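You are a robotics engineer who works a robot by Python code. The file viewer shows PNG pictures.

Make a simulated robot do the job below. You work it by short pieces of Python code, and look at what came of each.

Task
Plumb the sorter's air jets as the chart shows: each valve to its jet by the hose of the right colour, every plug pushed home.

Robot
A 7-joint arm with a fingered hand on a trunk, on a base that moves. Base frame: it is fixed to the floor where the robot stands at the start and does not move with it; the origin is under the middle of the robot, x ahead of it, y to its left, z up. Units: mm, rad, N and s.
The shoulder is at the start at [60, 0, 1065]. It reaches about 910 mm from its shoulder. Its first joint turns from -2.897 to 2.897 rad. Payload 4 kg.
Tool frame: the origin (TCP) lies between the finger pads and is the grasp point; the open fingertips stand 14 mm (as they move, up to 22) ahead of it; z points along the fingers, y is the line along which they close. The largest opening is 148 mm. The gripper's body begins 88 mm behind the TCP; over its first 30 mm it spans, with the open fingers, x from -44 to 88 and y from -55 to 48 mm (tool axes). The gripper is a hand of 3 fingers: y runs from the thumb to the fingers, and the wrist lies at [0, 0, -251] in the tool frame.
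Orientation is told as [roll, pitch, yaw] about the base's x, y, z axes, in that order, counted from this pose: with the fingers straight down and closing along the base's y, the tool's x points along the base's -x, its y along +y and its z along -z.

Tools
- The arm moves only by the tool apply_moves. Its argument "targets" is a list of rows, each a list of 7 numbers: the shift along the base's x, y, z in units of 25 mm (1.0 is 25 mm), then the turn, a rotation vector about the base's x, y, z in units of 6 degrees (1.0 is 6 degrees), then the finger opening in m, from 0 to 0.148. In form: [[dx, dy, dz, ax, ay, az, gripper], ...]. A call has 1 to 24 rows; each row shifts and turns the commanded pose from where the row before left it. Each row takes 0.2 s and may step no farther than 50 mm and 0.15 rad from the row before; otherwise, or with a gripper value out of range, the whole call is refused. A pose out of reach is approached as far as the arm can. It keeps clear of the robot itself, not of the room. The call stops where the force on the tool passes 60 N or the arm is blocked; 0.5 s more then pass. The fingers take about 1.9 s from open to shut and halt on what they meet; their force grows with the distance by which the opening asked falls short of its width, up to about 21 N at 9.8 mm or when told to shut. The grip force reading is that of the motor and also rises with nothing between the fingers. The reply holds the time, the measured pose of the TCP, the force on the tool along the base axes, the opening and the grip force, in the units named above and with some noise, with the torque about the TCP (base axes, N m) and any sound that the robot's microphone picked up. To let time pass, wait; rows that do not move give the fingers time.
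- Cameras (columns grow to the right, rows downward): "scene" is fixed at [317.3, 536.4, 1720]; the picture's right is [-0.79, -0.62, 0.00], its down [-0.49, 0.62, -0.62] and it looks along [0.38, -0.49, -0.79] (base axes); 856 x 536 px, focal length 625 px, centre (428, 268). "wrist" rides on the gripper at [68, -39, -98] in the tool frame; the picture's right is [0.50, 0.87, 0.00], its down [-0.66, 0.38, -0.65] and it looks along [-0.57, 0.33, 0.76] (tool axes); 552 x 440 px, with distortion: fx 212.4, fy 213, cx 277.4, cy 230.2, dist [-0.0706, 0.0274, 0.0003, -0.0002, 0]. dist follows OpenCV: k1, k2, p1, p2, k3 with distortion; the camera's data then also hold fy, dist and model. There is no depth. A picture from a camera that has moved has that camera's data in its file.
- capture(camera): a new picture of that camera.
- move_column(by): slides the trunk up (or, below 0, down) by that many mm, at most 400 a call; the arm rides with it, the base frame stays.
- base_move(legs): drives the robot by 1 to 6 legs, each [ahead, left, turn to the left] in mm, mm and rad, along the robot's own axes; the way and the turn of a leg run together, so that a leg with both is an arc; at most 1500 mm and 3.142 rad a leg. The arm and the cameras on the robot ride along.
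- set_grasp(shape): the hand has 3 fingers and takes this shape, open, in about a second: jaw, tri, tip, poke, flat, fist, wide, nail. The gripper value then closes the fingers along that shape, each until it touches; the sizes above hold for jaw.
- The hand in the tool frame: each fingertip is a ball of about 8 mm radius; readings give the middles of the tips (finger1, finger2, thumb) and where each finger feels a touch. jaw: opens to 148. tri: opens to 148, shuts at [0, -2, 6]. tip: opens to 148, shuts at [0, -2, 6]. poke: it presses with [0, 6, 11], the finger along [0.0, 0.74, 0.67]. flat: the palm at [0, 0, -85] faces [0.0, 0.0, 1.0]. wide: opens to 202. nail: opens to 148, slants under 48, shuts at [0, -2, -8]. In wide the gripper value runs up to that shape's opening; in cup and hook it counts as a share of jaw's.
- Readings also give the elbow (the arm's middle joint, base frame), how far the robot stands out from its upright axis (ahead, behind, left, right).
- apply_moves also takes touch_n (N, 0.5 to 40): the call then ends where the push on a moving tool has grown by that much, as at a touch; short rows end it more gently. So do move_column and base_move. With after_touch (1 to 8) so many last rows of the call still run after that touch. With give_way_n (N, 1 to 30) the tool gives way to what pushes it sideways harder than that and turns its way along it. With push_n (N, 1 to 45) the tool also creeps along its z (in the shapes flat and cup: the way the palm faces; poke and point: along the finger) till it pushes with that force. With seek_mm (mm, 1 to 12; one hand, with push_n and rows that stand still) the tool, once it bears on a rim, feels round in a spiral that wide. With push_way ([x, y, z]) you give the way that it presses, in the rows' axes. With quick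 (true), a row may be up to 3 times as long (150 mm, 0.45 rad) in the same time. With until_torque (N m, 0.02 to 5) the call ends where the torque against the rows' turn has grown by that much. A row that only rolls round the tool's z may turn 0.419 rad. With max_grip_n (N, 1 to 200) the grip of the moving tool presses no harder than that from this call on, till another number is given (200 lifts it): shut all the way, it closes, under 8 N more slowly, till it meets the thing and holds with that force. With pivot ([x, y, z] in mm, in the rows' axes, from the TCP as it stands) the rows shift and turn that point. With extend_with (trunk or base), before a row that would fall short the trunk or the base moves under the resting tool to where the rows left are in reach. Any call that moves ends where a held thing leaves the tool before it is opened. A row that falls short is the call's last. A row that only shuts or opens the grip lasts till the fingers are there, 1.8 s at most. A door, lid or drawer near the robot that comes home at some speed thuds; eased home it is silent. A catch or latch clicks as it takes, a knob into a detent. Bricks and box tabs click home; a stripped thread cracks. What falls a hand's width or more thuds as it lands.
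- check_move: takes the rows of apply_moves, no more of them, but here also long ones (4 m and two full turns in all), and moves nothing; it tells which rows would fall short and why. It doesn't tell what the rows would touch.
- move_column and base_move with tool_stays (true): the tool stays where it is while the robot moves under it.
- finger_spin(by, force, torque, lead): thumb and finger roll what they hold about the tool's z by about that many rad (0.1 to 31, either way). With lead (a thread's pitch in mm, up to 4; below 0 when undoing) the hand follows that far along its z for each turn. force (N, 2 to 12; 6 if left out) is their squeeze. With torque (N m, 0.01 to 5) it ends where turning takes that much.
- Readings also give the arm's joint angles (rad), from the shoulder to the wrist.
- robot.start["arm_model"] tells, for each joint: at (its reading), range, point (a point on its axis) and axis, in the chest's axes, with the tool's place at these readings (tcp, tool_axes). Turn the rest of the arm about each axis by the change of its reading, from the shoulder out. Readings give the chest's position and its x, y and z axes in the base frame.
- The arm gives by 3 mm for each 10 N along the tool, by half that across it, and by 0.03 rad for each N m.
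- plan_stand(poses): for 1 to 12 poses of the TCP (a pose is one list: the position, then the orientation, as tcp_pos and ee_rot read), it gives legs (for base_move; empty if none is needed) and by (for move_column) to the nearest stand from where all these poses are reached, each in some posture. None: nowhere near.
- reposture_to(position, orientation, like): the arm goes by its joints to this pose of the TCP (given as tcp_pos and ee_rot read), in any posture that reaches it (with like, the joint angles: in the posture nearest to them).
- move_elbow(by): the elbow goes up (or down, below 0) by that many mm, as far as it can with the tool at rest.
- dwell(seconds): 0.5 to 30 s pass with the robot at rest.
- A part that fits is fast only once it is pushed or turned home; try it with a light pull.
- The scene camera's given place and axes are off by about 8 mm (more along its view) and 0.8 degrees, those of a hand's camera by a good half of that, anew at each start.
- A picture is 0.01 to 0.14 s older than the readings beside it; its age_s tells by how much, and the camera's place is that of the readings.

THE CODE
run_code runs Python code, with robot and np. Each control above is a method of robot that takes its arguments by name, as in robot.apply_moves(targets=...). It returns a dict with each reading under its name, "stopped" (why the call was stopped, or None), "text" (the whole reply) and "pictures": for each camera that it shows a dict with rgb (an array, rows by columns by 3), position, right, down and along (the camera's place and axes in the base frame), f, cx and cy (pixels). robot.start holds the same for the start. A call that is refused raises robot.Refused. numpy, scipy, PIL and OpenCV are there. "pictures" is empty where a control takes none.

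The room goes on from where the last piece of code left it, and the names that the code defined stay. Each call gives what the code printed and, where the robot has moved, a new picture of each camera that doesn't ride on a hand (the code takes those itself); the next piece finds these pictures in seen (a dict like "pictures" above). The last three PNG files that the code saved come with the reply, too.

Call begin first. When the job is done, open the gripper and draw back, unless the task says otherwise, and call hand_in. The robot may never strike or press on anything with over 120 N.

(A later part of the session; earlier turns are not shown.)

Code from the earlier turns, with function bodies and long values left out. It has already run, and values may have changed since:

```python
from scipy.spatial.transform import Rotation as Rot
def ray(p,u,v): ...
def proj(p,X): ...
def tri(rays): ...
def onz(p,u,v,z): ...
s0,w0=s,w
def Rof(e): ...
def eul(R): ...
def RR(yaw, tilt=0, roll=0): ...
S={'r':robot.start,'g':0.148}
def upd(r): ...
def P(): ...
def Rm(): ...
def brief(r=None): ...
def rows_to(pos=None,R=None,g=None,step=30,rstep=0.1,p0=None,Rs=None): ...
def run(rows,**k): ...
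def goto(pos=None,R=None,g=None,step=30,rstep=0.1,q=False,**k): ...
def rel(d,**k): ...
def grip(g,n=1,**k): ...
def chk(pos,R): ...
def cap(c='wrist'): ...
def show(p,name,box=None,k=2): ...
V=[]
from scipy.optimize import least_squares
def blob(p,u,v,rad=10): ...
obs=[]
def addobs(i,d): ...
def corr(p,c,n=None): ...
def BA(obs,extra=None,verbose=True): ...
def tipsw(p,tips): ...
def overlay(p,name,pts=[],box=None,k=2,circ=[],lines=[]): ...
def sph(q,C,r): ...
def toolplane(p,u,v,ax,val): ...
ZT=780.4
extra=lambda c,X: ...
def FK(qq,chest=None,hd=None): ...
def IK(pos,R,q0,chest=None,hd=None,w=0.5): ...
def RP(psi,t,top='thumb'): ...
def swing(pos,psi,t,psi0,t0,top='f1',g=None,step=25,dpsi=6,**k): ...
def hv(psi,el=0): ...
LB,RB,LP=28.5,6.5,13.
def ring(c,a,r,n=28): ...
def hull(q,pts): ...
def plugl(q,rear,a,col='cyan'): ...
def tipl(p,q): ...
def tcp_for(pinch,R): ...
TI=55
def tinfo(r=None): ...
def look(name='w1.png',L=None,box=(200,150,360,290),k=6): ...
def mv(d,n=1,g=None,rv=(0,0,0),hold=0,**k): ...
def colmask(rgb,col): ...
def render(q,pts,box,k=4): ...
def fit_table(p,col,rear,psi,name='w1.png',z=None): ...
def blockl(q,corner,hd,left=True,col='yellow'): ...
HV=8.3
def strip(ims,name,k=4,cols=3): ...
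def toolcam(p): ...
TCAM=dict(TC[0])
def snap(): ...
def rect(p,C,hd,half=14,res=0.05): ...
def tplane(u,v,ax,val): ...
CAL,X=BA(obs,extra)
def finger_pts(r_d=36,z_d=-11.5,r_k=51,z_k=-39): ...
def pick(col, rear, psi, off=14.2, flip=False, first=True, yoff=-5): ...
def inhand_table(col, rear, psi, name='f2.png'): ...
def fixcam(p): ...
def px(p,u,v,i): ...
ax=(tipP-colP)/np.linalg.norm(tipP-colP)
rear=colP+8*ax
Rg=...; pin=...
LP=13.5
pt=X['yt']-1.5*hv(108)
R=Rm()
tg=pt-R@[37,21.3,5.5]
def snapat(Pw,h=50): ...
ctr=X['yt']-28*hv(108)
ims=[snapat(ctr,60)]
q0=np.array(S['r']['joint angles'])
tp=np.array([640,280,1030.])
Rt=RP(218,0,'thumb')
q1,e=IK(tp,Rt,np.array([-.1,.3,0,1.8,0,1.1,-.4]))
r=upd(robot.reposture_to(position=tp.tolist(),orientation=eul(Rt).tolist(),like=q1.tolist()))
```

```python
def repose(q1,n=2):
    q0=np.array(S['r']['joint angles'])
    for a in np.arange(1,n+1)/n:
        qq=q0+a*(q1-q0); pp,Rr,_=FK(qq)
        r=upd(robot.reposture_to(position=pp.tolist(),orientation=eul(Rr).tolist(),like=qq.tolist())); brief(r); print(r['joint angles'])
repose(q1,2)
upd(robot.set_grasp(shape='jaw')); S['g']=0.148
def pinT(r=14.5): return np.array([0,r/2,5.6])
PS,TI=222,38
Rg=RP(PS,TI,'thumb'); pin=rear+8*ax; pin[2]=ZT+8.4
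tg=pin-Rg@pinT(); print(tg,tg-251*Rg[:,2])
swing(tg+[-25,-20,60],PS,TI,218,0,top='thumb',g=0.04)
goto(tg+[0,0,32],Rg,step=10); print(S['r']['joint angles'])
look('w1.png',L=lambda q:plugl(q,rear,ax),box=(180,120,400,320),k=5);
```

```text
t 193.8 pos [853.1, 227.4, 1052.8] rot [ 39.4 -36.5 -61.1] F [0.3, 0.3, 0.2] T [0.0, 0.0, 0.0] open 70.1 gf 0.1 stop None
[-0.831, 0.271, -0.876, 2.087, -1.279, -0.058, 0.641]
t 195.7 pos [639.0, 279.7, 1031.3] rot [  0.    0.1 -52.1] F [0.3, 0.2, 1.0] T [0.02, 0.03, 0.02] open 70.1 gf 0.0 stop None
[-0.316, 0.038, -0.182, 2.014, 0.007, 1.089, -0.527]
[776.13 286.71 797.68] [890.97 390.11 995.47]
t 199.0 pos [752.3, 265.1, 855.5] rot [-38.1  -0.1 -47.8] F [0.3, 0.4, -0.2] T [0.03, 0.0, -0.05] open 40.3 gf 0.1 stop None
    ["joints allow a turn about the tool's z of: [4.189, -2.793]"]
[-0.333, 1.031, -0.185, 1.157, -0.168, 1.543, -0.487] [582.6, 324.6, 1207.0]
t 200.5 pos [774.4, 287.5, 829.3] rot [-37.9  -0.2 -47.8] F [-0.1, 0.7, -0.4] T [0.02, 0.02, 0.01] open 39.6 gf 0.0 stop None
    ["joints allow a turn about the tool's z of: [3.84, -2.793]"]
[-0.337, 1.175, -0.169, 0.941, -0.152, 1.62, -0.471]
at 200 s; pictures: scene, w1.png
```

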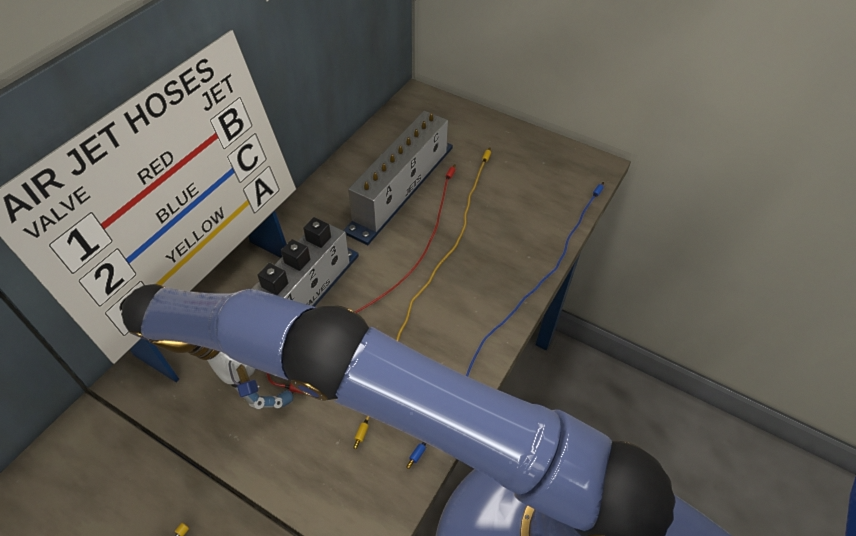

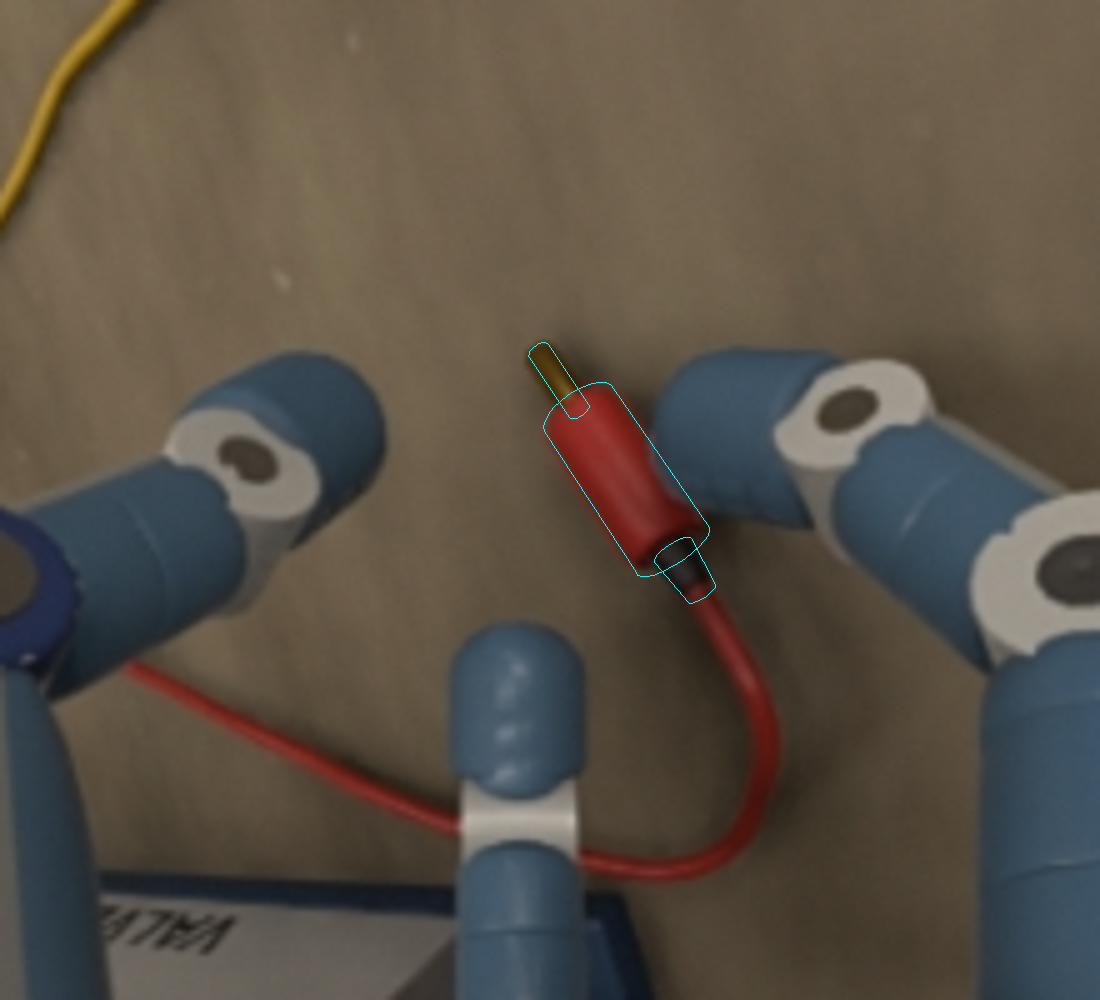

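```python
goto(tg+[0,0,9],Rg,g=0.03,step=8)
mv([0,0,-12],10,touch_n=2)
look('w1.png',L=lambda q:plugl(q,rear,ax))
r=run([[0,0,0,0,0,0,.022],[0,0,-1/25,0,0,0,.019],[0,0,0,0,0,0,.019]],max_grip_n=5);brief();tinfo()
look('w2.png')
r=run([[0,0,0,0,0,0,0.]]*4,max_grip_n=5,push_n=2,push_way=[0,0,-1]);brief();tinfo()
look('w3.png');
```

```text
t 201.6 pos [777.0, 287.8, 807.3] rot [-37.9   0.4 -48.3] F [0.3, 0.2, 0.7] T [-0.02, -0.01, -0.01] open 28.9 gf 0.0 stop None
    ["joints allow a turn about the tool's z of: [3.84, -2.793]"]
t 203.9 pos [778.5, 286.8, 801.0] rot [-37.9   0.3 -48.3] F [0.1, 0.2, 0.4] T [0.01, -0.04, 0.01] open 29.5 gf 0.0 stop stopped in row 9: the force on the tool changed by as much as was asked; the commanded pose now lies on the row's line, as far along as the tool got
    ['touch: [-, [-16.0, 15.7, 15.4], -]', "joints allow a turn about the tool's z of: [3.84, -2.793]", "stopped in row 9: the force on the tool changed by as much as was asked; the commanded pose now lies on the row's line, as far along as the tool got"]
tips [[20.3, 11.2, 6.0], [-19.2, 10.5, 6.2], [-0.6, -22.2, 6.4]] touch [None, [-16.0, 15.7, 15.4], None] meanF None
t 205.4 pos [777.1, 288.1, 800.0] rot [-37.8   0.5 -48.2] F [-0.1, 0.0, -0.5] T [0.0, 0.02, -0.01] open 21.0 gf 0.0 stop None
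    ['touch: [[8.0, 7.6, 4.2], [-6.3, 6.4, 4.3], -]', "joints allow a turn about the tool's z of: [3.84, -2.793]"]
tips [[13.9, 6.4, 3.9], [-13.2, 6.7, 4.0], [-0.1, -13.7, 4.6]] touch [[8.0, 7.6, 4.2], [-6.3, 6.4, 4.3], None] meanF None
t 207.8 pos [778.2, 288.4, 798.9] rot [-37.8   0.5 -48.2] F [0.4, -0.4, 2.1] T [-0.04, 0.04, 0.0] open 10.2 gf 4.7 stop None
    ['mean force: [0.09, 0.06, 1.79]', 'touch: [[7.0, 4.7, 6.4], [-6.2, 6.0, 4.3], [1.1, -7.0, 8.7]]', "joints allow a turn about the tool's z of: [3.84, -2.793]"]
tips [[12.9, 5.7, 6.0], [-12.2, 6.4, 6.4], [-0.2, -11.6, 5.6]] touch [[7.0, 4.7, 6.4], [-6.2, 6.0, 4.3], [1.1, -7.0, 8.7]] meanF [0.09, 0.06, 1.79]
at 208 s; pictures: scene, w1.png, w2.png, w3.png
```

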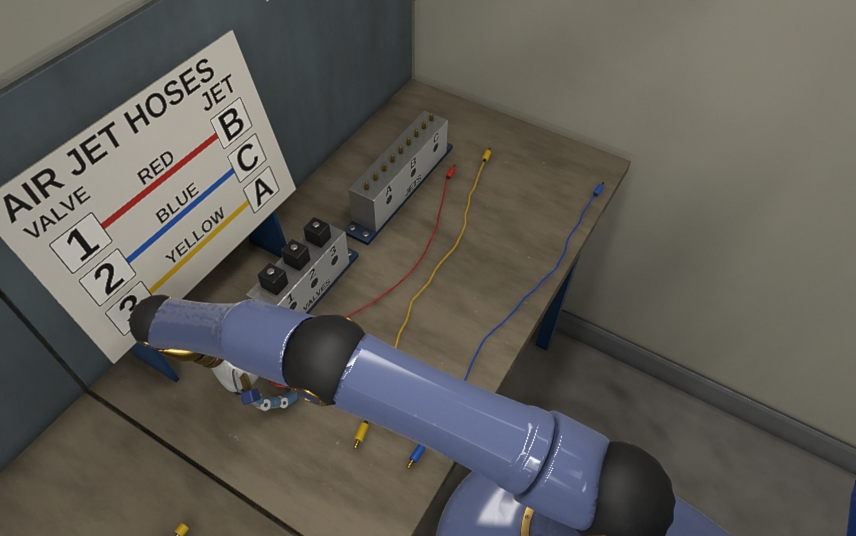

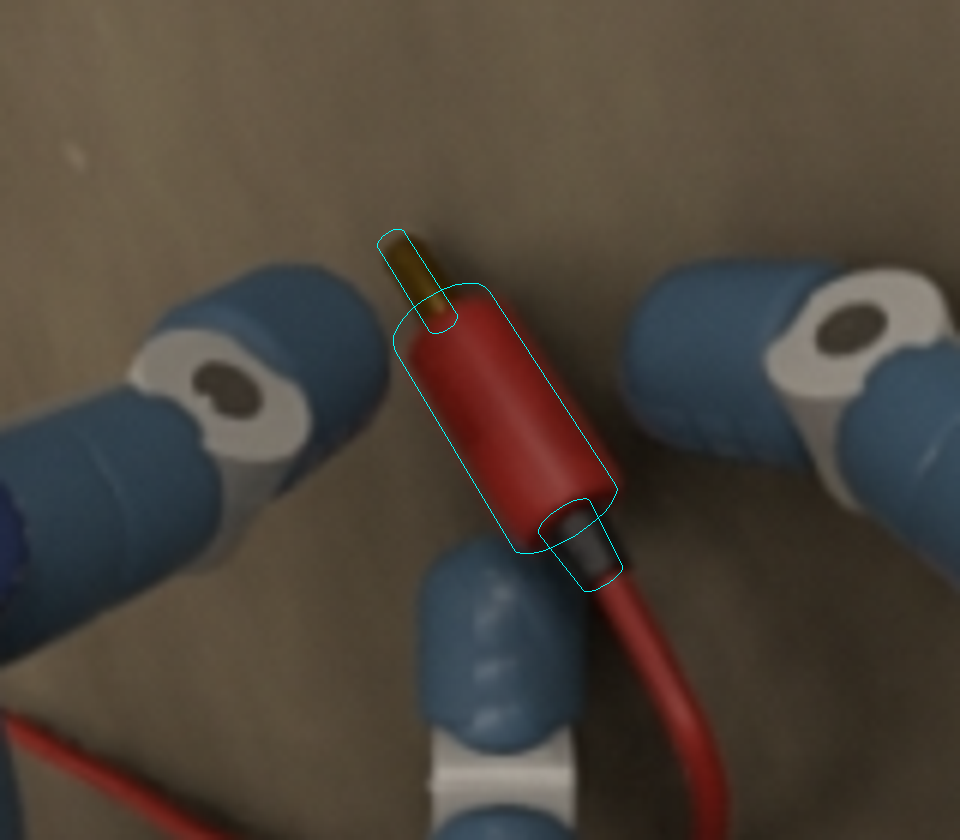

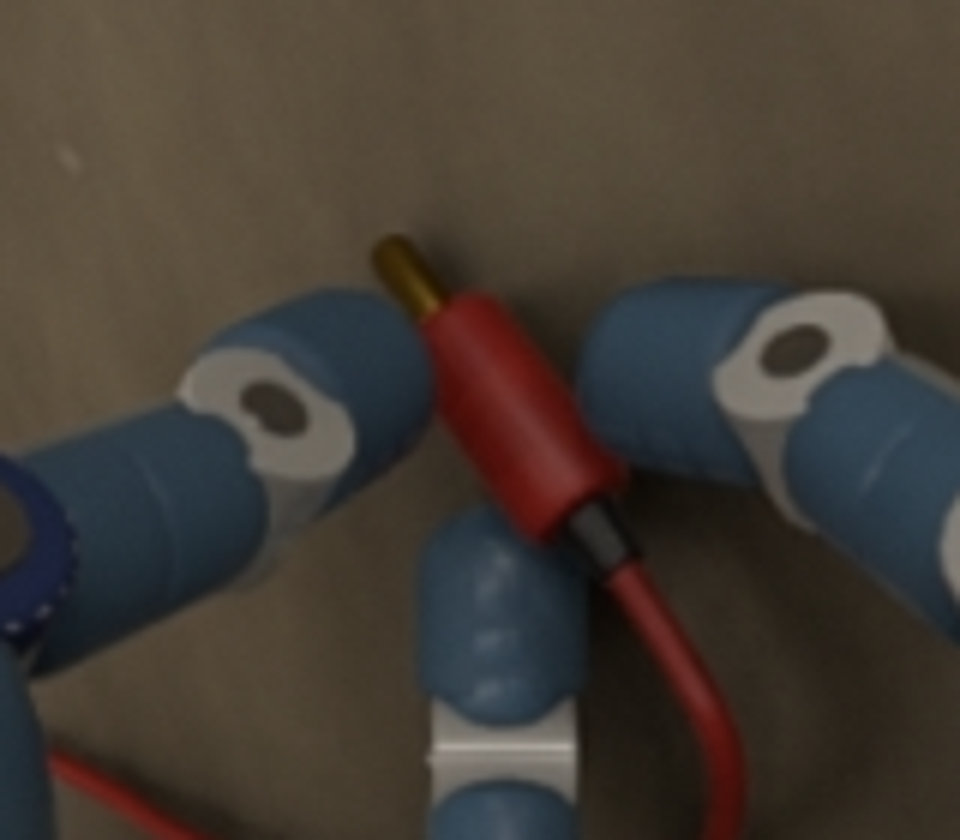

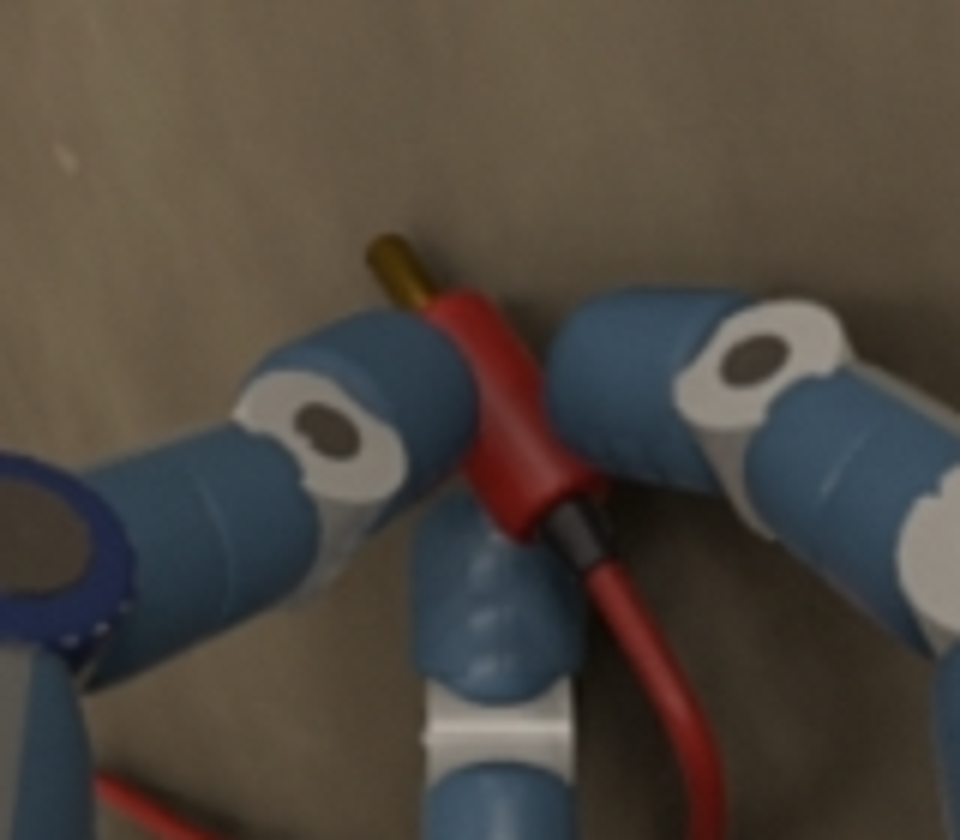

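```python
def snap(): return cap()['rgb'][165:305,215:345]
ims=[]
mv([0,0,8],4,hold=2); ims.append(snap())
mv([0,0,10],4,hold=2); ims.append(snap())
r=upd(robot.dwell(seconds=3));brief();tinfo(); ims.append(snap())
strip(ims,'w1.png')
```

```text
t 209.1 pos [778.3, 287.1, 807.3] rot [-37.8   0.5 -48.2] F [-0.2, -0.3, 0.6] T [0.04, 0.0, -0.01] open 10.3 gf 5.0 stop None
    ['mean force: [0.12, 0.58, 0.01]', 'touch: [[6.7, 4.6, 7.0], [-6.5, 6.3, 6.0], [0.3, -6.1, 8.0]]', "joints allow a turn about the tool's z of: [3.84, -2.793]"]
tips [[12.7, 7.4, 6.1], [-12.2, 6.4, 6.4], [-0.4, -11.2, 5.2]] touch [[6.7, 4.6, 7.0], [-6.5, 6.3, 6.0], [0.3, -6.1, 8.0]] meanF [0.12, 0.58, 0.01]
t 210.4 pos [779.4, 288.2, 815.4] rot [-37.8   0.5 -48.2] F [-0.9, 0.0, -0.3] T [0.01, 0.01, -0.02] open 9.3 gf 5.0 stop None
    ['mean force: [0.33, 0.16, 0.16]', 'touch: [[7.3, 4.2, 6.2], [-7.0, 6.1, 5.5], [1.5, -5.6, 9.6]]', "joints allow a turn about the tool's z of: [3.84, -2.793]"]
tips [[12.7, 7.4, 6.1], [-12.6, 6.9, 6.1], [-0.4, -11.2, 5.2]] touch [[7.3, 4.2, 6.2], [-7.0, 6.1, 5.5], [1.5, -5.6, 9.6]] meanF [0.33, 0.16, 0.16]
t 213.4 pos [779.3, 288.2, 815.3] rot [-37.8   0.5 -48.2] F [0.5, 0.3, -0.4] T [0.0, 0.0, 0.0] open 9.2 gf 5.0 stop None
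    ['mean force: [-0.06, 0.13, -0.2]', 'touch: [[7.2, 5.6, 5.8], [-6.6, 6.6, 6.5], [1.2, -5.2, 9.0]]']
tips [[12.7, 7.4, 6.1], [-12.6, 6.9, 6.1], [-0.4, -11.2, 5.2]] touch [[7.2, 5.6, 5.8], [-6.6, 6.6, 6.5], [1.2, -5.2, 9.0]] meanF [-0.06, 0.13, -0.2]
at 213 s; pictures: scene, w1.png
```

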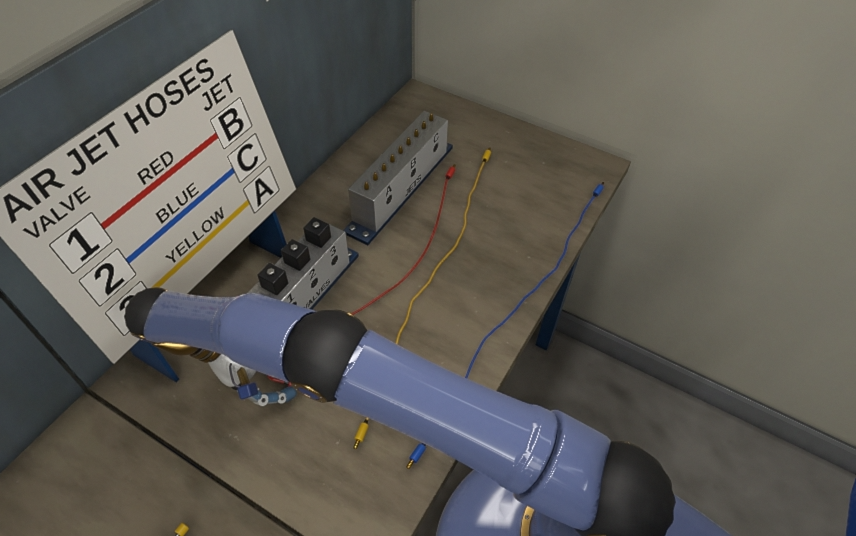

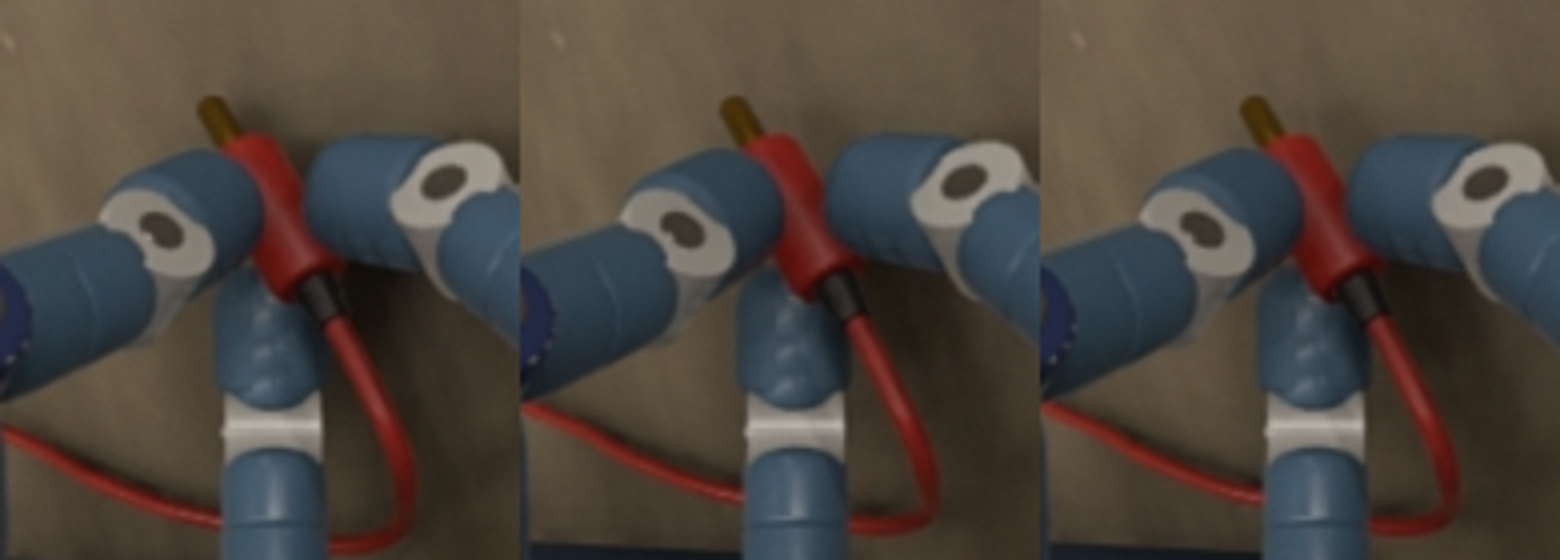

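```python
def inhand(tip_uv,col_uv,ax_=0,val=0.,name='h.png',p=None,nrm=None):
    def hit(uv):
        o,d=ray(TCAM,*uv); n=np.eye(3)[ax_] if nrm is None else np.array(nrm,float)
        return o+d*(val-o@n)/(d@n)
    t,c=hit(tip_uv),hit(col_uv); a=(t-c)/np.linalg.norm(t-c)
    print('tip',t,'collar',c,'len',np.linalg.norm(t-c),'axis',a,'pitch',np.degrees(np.arcsin(a[2])))
    p=p or cap(); overlay(p,name,lines=plugl(TCAM,t-(LB+LP)*a,a),box=(215,165,345,305),k=7)
    return t,a
TT,TA=inhand((215+213/4-.5,165+103/4-.5),(215+338/4-.5,165+320/4-.5))
def swing_rows(pos,psi,t,psi0,t0,top,step=12,dpsi=5,p0=None,Rs=None):
    p0=P() if p0 is None else p0; pos=np.array(pos,float)
    n=int(max(1,np.ceil(np.linalg.norm(pos-p0)/step),np.ceil(np.hypot(psi-psi0,t-t0)/dpsi)))
    rows=[];pp=p0;Rp=Rm() if Rs is None else Rs
    for i in range(1,n+1):
        a=i/n;pn=p0+a*(pos-p0);Rn=RP(psi0+a*(psi-psi0),t0+a*(t-t0),top)
        rows+=rows_to(pn,Rn,None,step=1e3,rstep=9,p0=pp,Rs=Rp);pp,Rp=pn,Rn
    return rows
rows=swing_rows([760,270,850],120,45,222,38,'thumb',step=50,dpsi=15)+swing_rows([805,187,850],8,58,120,45,'thumb',step=50,dpsi=15,p0=np.array([760,270,850.]),Rs=RP(120,45,'thumb'))
print(robot.check_move(targets=rows)['text'])
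```

```text
tip [  0.   -12.46  42.08] collar [ 0.   11.62 -4.16] len 52.137766601060285 axis [ 0.   -0.46  0.89] pitch 62.50124804846008
every row is in reach
fingertips at the last pose, as now bent (base frame): [[807.0, 175.0, 842.0], [803.0, 199.0, 842.0], [814.0, 188.0, 858.0]]
at 213 s; pictures: scene, h.png
```

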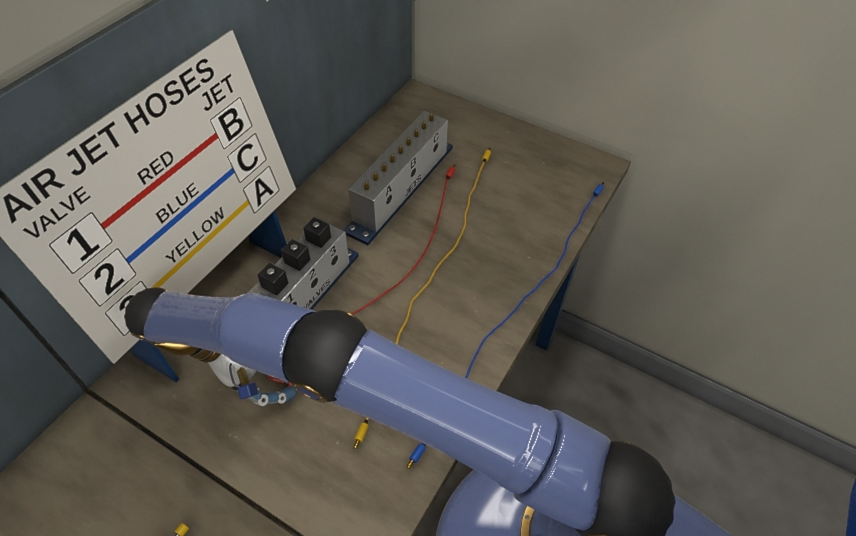

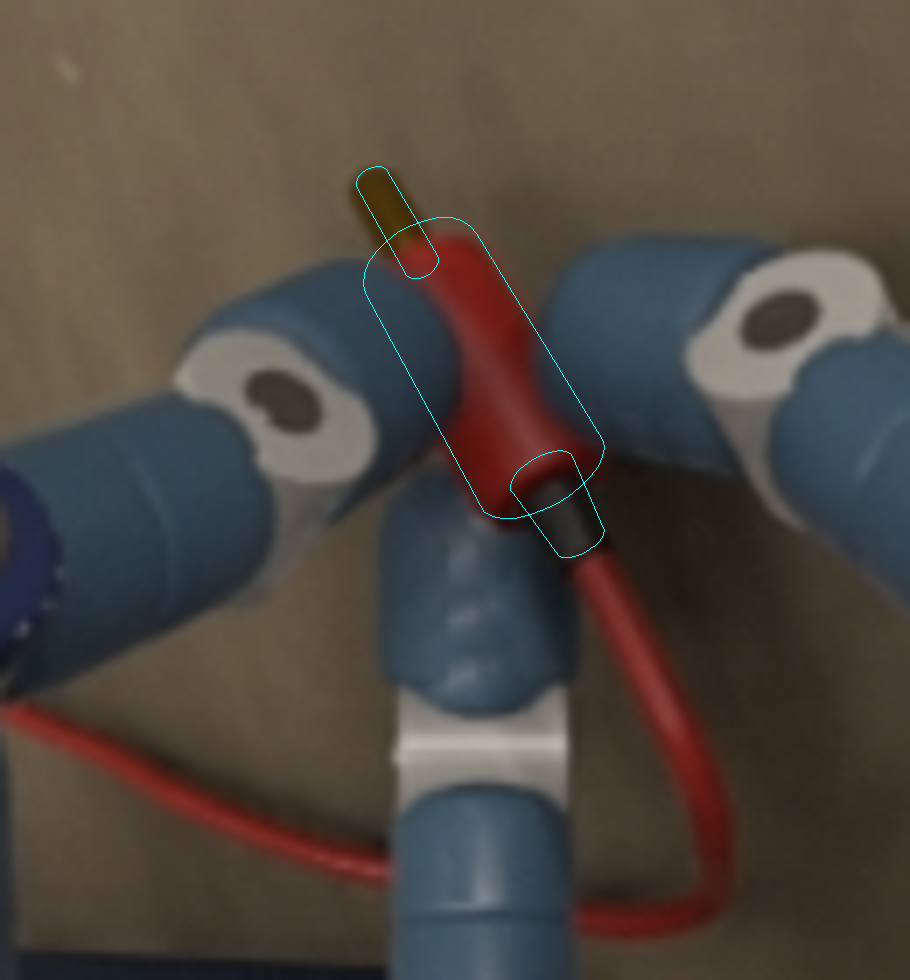

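```python
r=run(swing_rows([765,270,845],130,45,222,38,'thumb',dpsi=4)); brief(); tinfo(); print(r['joint angles']); ims=[snap()]
show(cap('scene'),'s1.png')if False else None
if not r['stopped']:
    r=run(swing_rows([790,190,855],HV,60,130,45,'thumb',dpsi=4)); brief(); tinfo(); print(r['joint angles'],r['elbow']); ims.append(snap())
strip(ims,'w1.png',cols=2)
look('w2.png',box=(0,0,552,440),k=2);
```

```text
t 218.6 pos [765.0, 268.0, 844.1] rot [ -44.9    0.1 -140.1] F [0.4, -0.4, -0.1] T [-0.07, -0.02, 0.01] open 10.6 gf 5.1 stop None
    ['touch: [[6.9, 5.2, 6.8], [-6.5, 5.7, 6.2], [0.7, -5.8, 8.3]]', "joints allow a turn about the tool's z of: [2.793, -4.363]"]
tips [[10.9, 5.9, 6.1], [-12.6, 6.9, 6.1], [0.2, -12.1, 4.6]] touch [[6.9, 5.2, 6.8], [-6.5, 5.7, 6.2], [0.7, -5.8, 8.3]] meanF None
[0.106, 1.091, -0.117, 1.129, 0.565, 1.6, 0.497]
t 225.9 pos [788.6, 192.1, 857.0] rot [-60.2  -0.1  98.3] F [0.8, -0.4, -0.3] T [0.0, -0.02, -0.01] open 10.5 gf 4.7 stop None
    ['touch: [[6.4, 4.7, 5.9], [-5.9, 4.8, 6.1], [-0.1, -6.1, 8.4]]', "joints allow a turn about the tool's z of: [3.316, -4.363]"]
tips [[10.9, 5.9, 6.1], [-11.7, 6.1, 5.2], [0.2, -12.1, 4.6]] touch [[6.4, 4.7, 5.9], [-5.9, 4.8, 6.1], [-0.1, -6.1, 8.4]] meanF None
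[0.236, 0.679, -0.009, 2.417, 2.745, 1.011, 0.024] [522.5, 173.3, 1302.4]
at 226 s; pictures: scene, w1.png, w2.png
```

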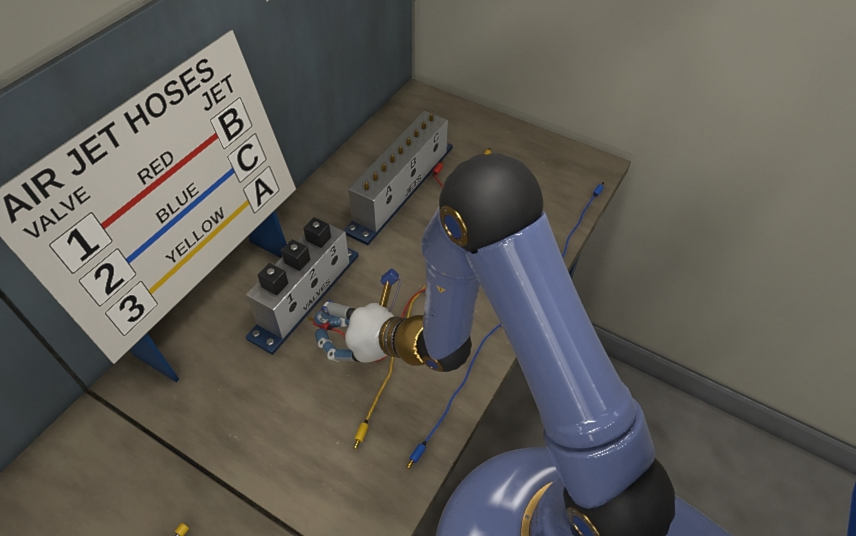

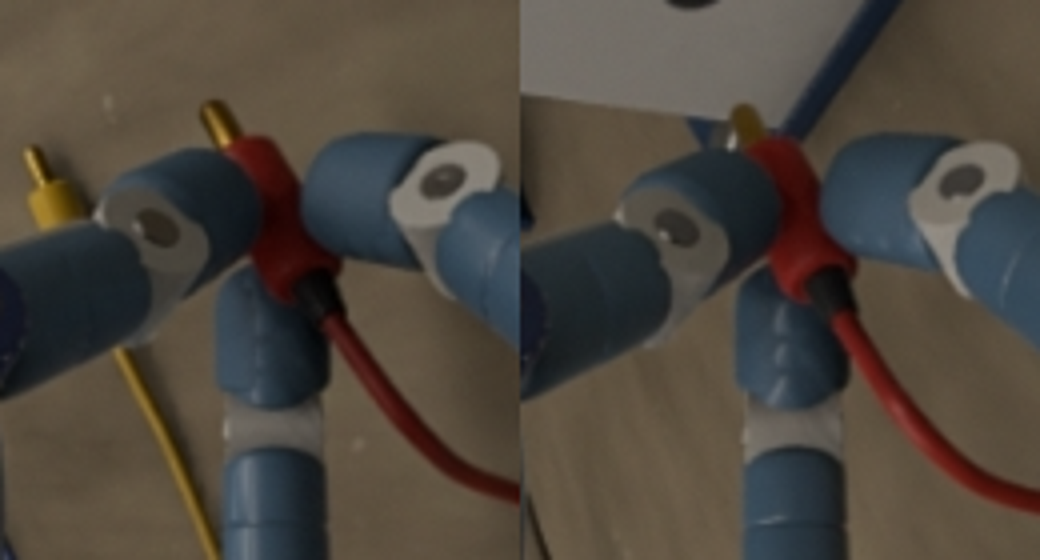

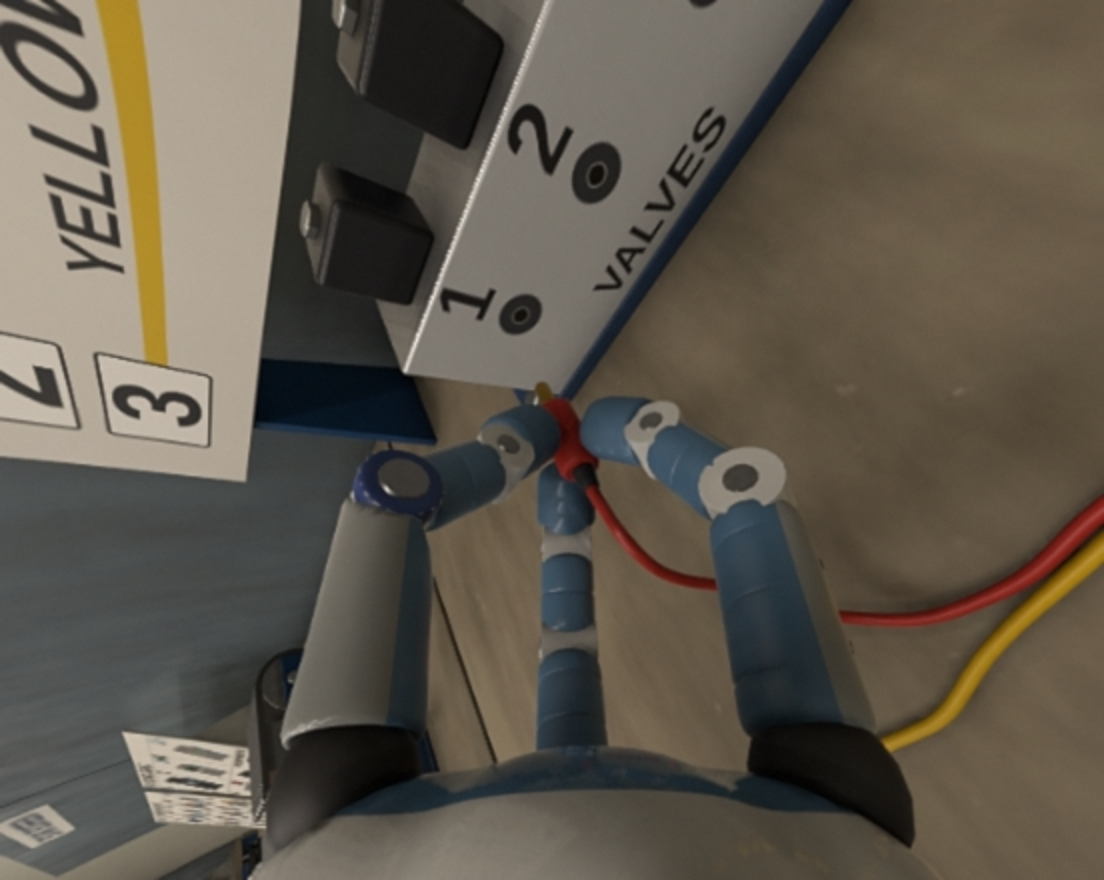

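```python
p=cap();V.append(p); addobs(len(V)-1,dict(v1=(520,314),v2=(596,173),tp=(406,372)))
CAL,X=BA(obs,extra,verbose=False); print(CAL,X['v1'],X['v2'],X['v3'])
TC=[toolcam(v) for v in V]
for k in('position','right','down','along'): TCAM[k]=np.mean([t[k] for t in TC],0)
so=dict(v1=(218,682),v2=(283,608),v3=(344,541),A=(508,358),B=(580,276),tp=(162,690),tm=(378,458),jp=(465,360),yt=(406,1103),bt=(565,1164),rt=(211,1205))
SO={k:np.array([220+(a+.5)/3-.5,80+(b+.5)/3-.5]) for k,(a,b) in so.items()}
for k in('v1','v2','v3','A','B'):
    a,b,e=blob(s0,*SO[k],rad=5); print(k,a-SO[k][0],b-SO[k][1],e)
    if np.hypot(a-SO[k][0],b-SO[k][1])<.8: SO[k]=np.array([a,b])
s0['R']=np.eye(3)
o=least_squares(lambda c:np.r_[np.ravel([(proj(corr(s0,c),X[k])-SO[k])/(0.3 if len(k)<2 or k[0]=='v' else 0.8) for k in SO]),c[:3]/8,c[3:]/0.014],np.zeros(6),x_scale='jac'); SC=o.x; print(SC,o.fun.round(1))
SCAM=corr(s0,SC)
def scene(box,name='s1.png',k=8,L=None,pts=[],n=1):
    s=cap('scene')
    if n>1: s['rgb']=np.mean([s['rgb']]+[cap('scene')['rgb'] for _ in range(n-1)],0).astype(np.uint8)
    overlay(s,name,pts=[(proj(SCAM,x),'lime') for x in pts],lines=L or [],box=box,k=k); return s
R=Rm(); tw=P()+R@TT
scene((270,280,380,370),k=10,L=plugl(SCAM,tw-(LB+LP)*(R@TA),R@TA),pts=[X['v1'],X['v2']])
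overlay(p,'w1.png',box=(235,170,315,260),k=11);
```

```text
11 v1 -0.0 0.0 [17.69 23.15]
11 v2 -0.0 -0.2 [22.51 28.78]
[ 7.27 -7.59 -2.36  0.   -0.    0.01] [869.25 196.42 840.11] [877.48 136.99 840.36] [886.26  77.79 840.21]
v1 0.1160888671875 -0.5315850575764784 [ 4.93 11.7 ]
v2 -0.031887054443359375 0.15628242492670097 [ 4.65 10.93]
v3 -0.1557464599609375 -0.0427633921305528 [ 4.34 10.8 ]
A -0.2689908345540175 0.10730552673339844 [ 3.76 10.  ]
B -0.12190119425457624 0.48470497131344814 [3.46 9.33]
[ 4.6  -1.44 -2.08 -0.01  0.01  0.01] [ 0.5  0.2  0.8 -0.1  0.4 -0.4  0.2 -0.8  0.2  0.9 -1.   0.4 -2.1 -0.6 -2.2  0.7 -0.   0.2 -0.4 -1.  -0.2  0.9  0.6 -0.2 -0.3 -0.9  1.   0.8]
at 226 s; pictures: s1.png, w1.png
```

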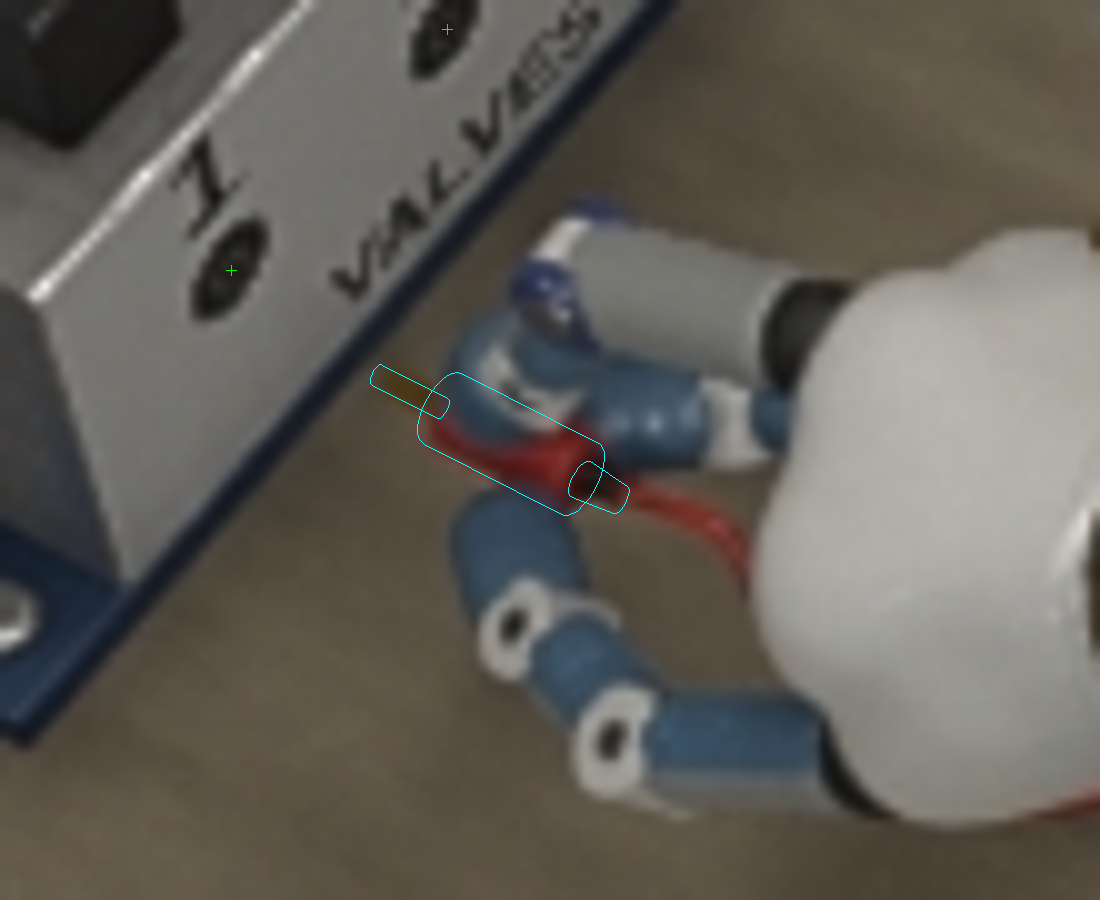

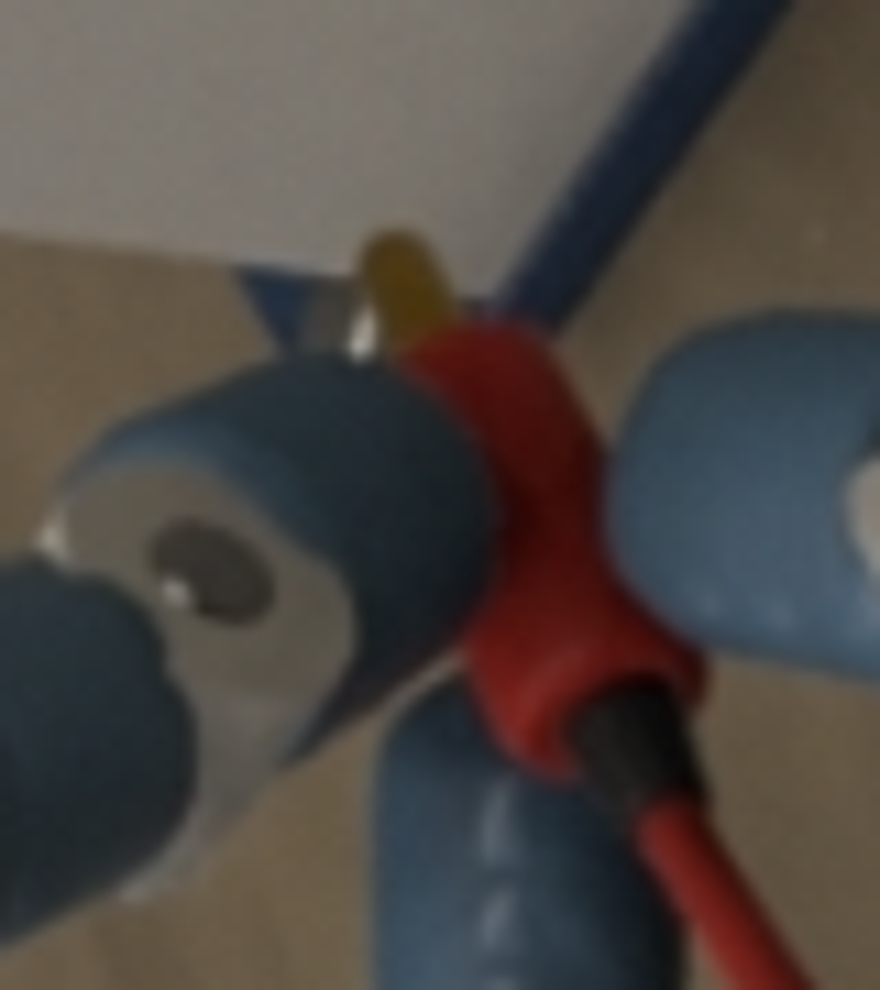

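```python
def tri2(wuv,suv):
    R=Rm(); o,d=ray(TCAM,*wuv); Xw,res=tri([(P()+R@o,R@d)]*4+[ray(SCAM,*suv)]); return (Xw-P())@R,res[-1]
wb=lambda u,v:(235+u/11-.5,170+v/11-.5)
sb=lambda u,v,b=(270,280),k=10:(b[0]+u/k-.5,b[1]+v/k-.5)
t,e1=tri2(wb(393,250),sb(376,373)); c,e2=tri2(wb(668,812),sb(628,492))
a=(t-c)/np.linalg.norm(t-c); print(t,c,e1,e2,np.linalg.norm(t-c),a,Rm()@a)
t2,a2=inhand(wb(393,250),wb(668,812),p=p)
```

```text
[ -0.71 -10.75  41.21] [ 0.07  8.21 -5.91] 2.6 0.1 50.8010514123172 [-0.02 -0.37  0.93] [ 0.98  0.16 -0.14]
tip [  0.   -10.64  39.25] collar [ 0.    8.27 -5.83] len 48.88597386832979 axis [ 0.   -0.39  0.92] pitch 67.24241627908205
at 226 s; pictures: h.png
```

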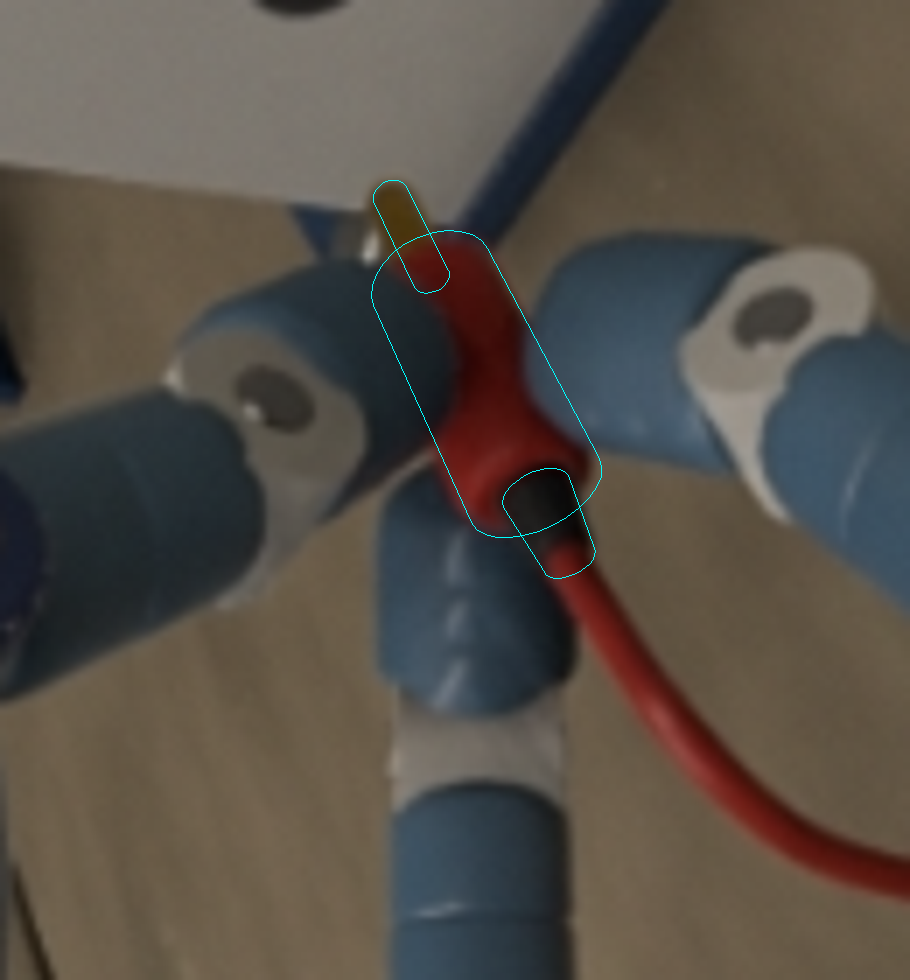

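```python
TT=np.array([-.3,-10.7,40.]); TA=np.array([-.01,-.38,.925]); TA/=np.linalg.norm(TA)
def Rins(hd,TA,top):
    R=RP(hd,70,top); a=R@TA; n=hv(hd); v=np.cross(a,n)
    return Rot.from_rotvec(v/np.linalg.norm(v)*np.arcsin(np.linalg.norm(v))).as_matrix()@R
def ports_l(q,C,hd,col='yellow'):
    return [(proj(q,ring(C,hv(hd),rr,40)),col) for rr in (10,3.4)]
def both(C,hd,sbox=None):
    p=cap(); q=corr(fixcam(p),CAL); R=Rm(); tw=P()+R@TT; a=R@TA
    d=tw-C; print('tip rel port: ahead %.1f left %.1f up %.1f'%(d@hv(hd),d@hv(hd+90),d[2]),'axis',np.degrees([np.arctan2(a[1],a[0]),np.arcsin(a[2])]))
    c=proj(q,tw).astype(int); box=(c[0]-45,c[1]-40,c[0]+45,c[1]+60)
    overlay(p,'w1.png',box=box,k=10,lines=ports_l(q,C,hd),pts=[(proj(q,tw),'cyan')]); print('wbox',box)
    c=proj(SCAM,C).astype(int); box=(c[0]-20,c[1]-25,c[0]+50,c[1]+35); print('sbox',box)
    scene(box,k=14,pts=[C,tw],n=3); return p
Ri=Rins(HV,TA,'thumb'); C=X['v1']
tg=C-7*hv(HV)-Ri@TT; chk(tg,Ri)
goto(tg-8*hv(HV),Ri,step=8,rstep=.05); goto(tg,Ri,step=4); tinfo(); print(S['r']['joint angles'])
p=both(C,HV)
```

```text
every row is in reach
fingertips at the last pose, as now bent (base frame): [[827.0, 178.0, 838.0], [824.0, 201.0, 838.0], [831.0, 190.0, 855.0]]
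t 227.0 pos [815.5, 187.5, 845.4] rot [-67.5   0.2  97.8] F [0.5, -0.2, 0.0] T [0.02, 0.02, 0.01] open 10.5 gf 4.8 stop None
    ['touch: [[6.8, 5.0, 5.6], [-6.7, 5.6, 5.2], [0.5, -6.3, 7.8]]', "joints allow a turn about the tool's z of: [3.84, -3.665]"]
t 227.9 pos [820.6, 190.4, 846.6] rot [-67.8  -0.1  97.9] F [-0.1, -0.5, -0.4] T [0.03, -0.02, 0.0] open 10.5 gf 5.2 stop None
    ['touch: [[6.7, 4.5, 6.5], [-5.9, 4.6, 6.7], [-0.2, -6.4, 8.3]]', "joints allow a turn about the tool's z of: [3.665, -3.665]"]
tips [[10.9, 5.9, 6.1], [-11.7, 6.1, 5.2], [0.2, -12.1, 4.6]] touch [[6.7, 4.5, 6.5], [-5.9, 4.6, 6.7], [-0.2, -6.4, 8.3]] meanF None
[0.243, 0.831, 0.005, 2.314, 2.77, 1.189, -0.005]
tip rel port: ahead -7.9 left 1.1 up 1.3 axis [8.49 0.17]
wbox (np.int64(225), np.int64(151), np.int64(315), np.int64(251))
sbox (np.int64(272), np.int64(281), np.int64(342), np.int64(341))
at 228 s; pictures: scene, w1.png, s1.png
```

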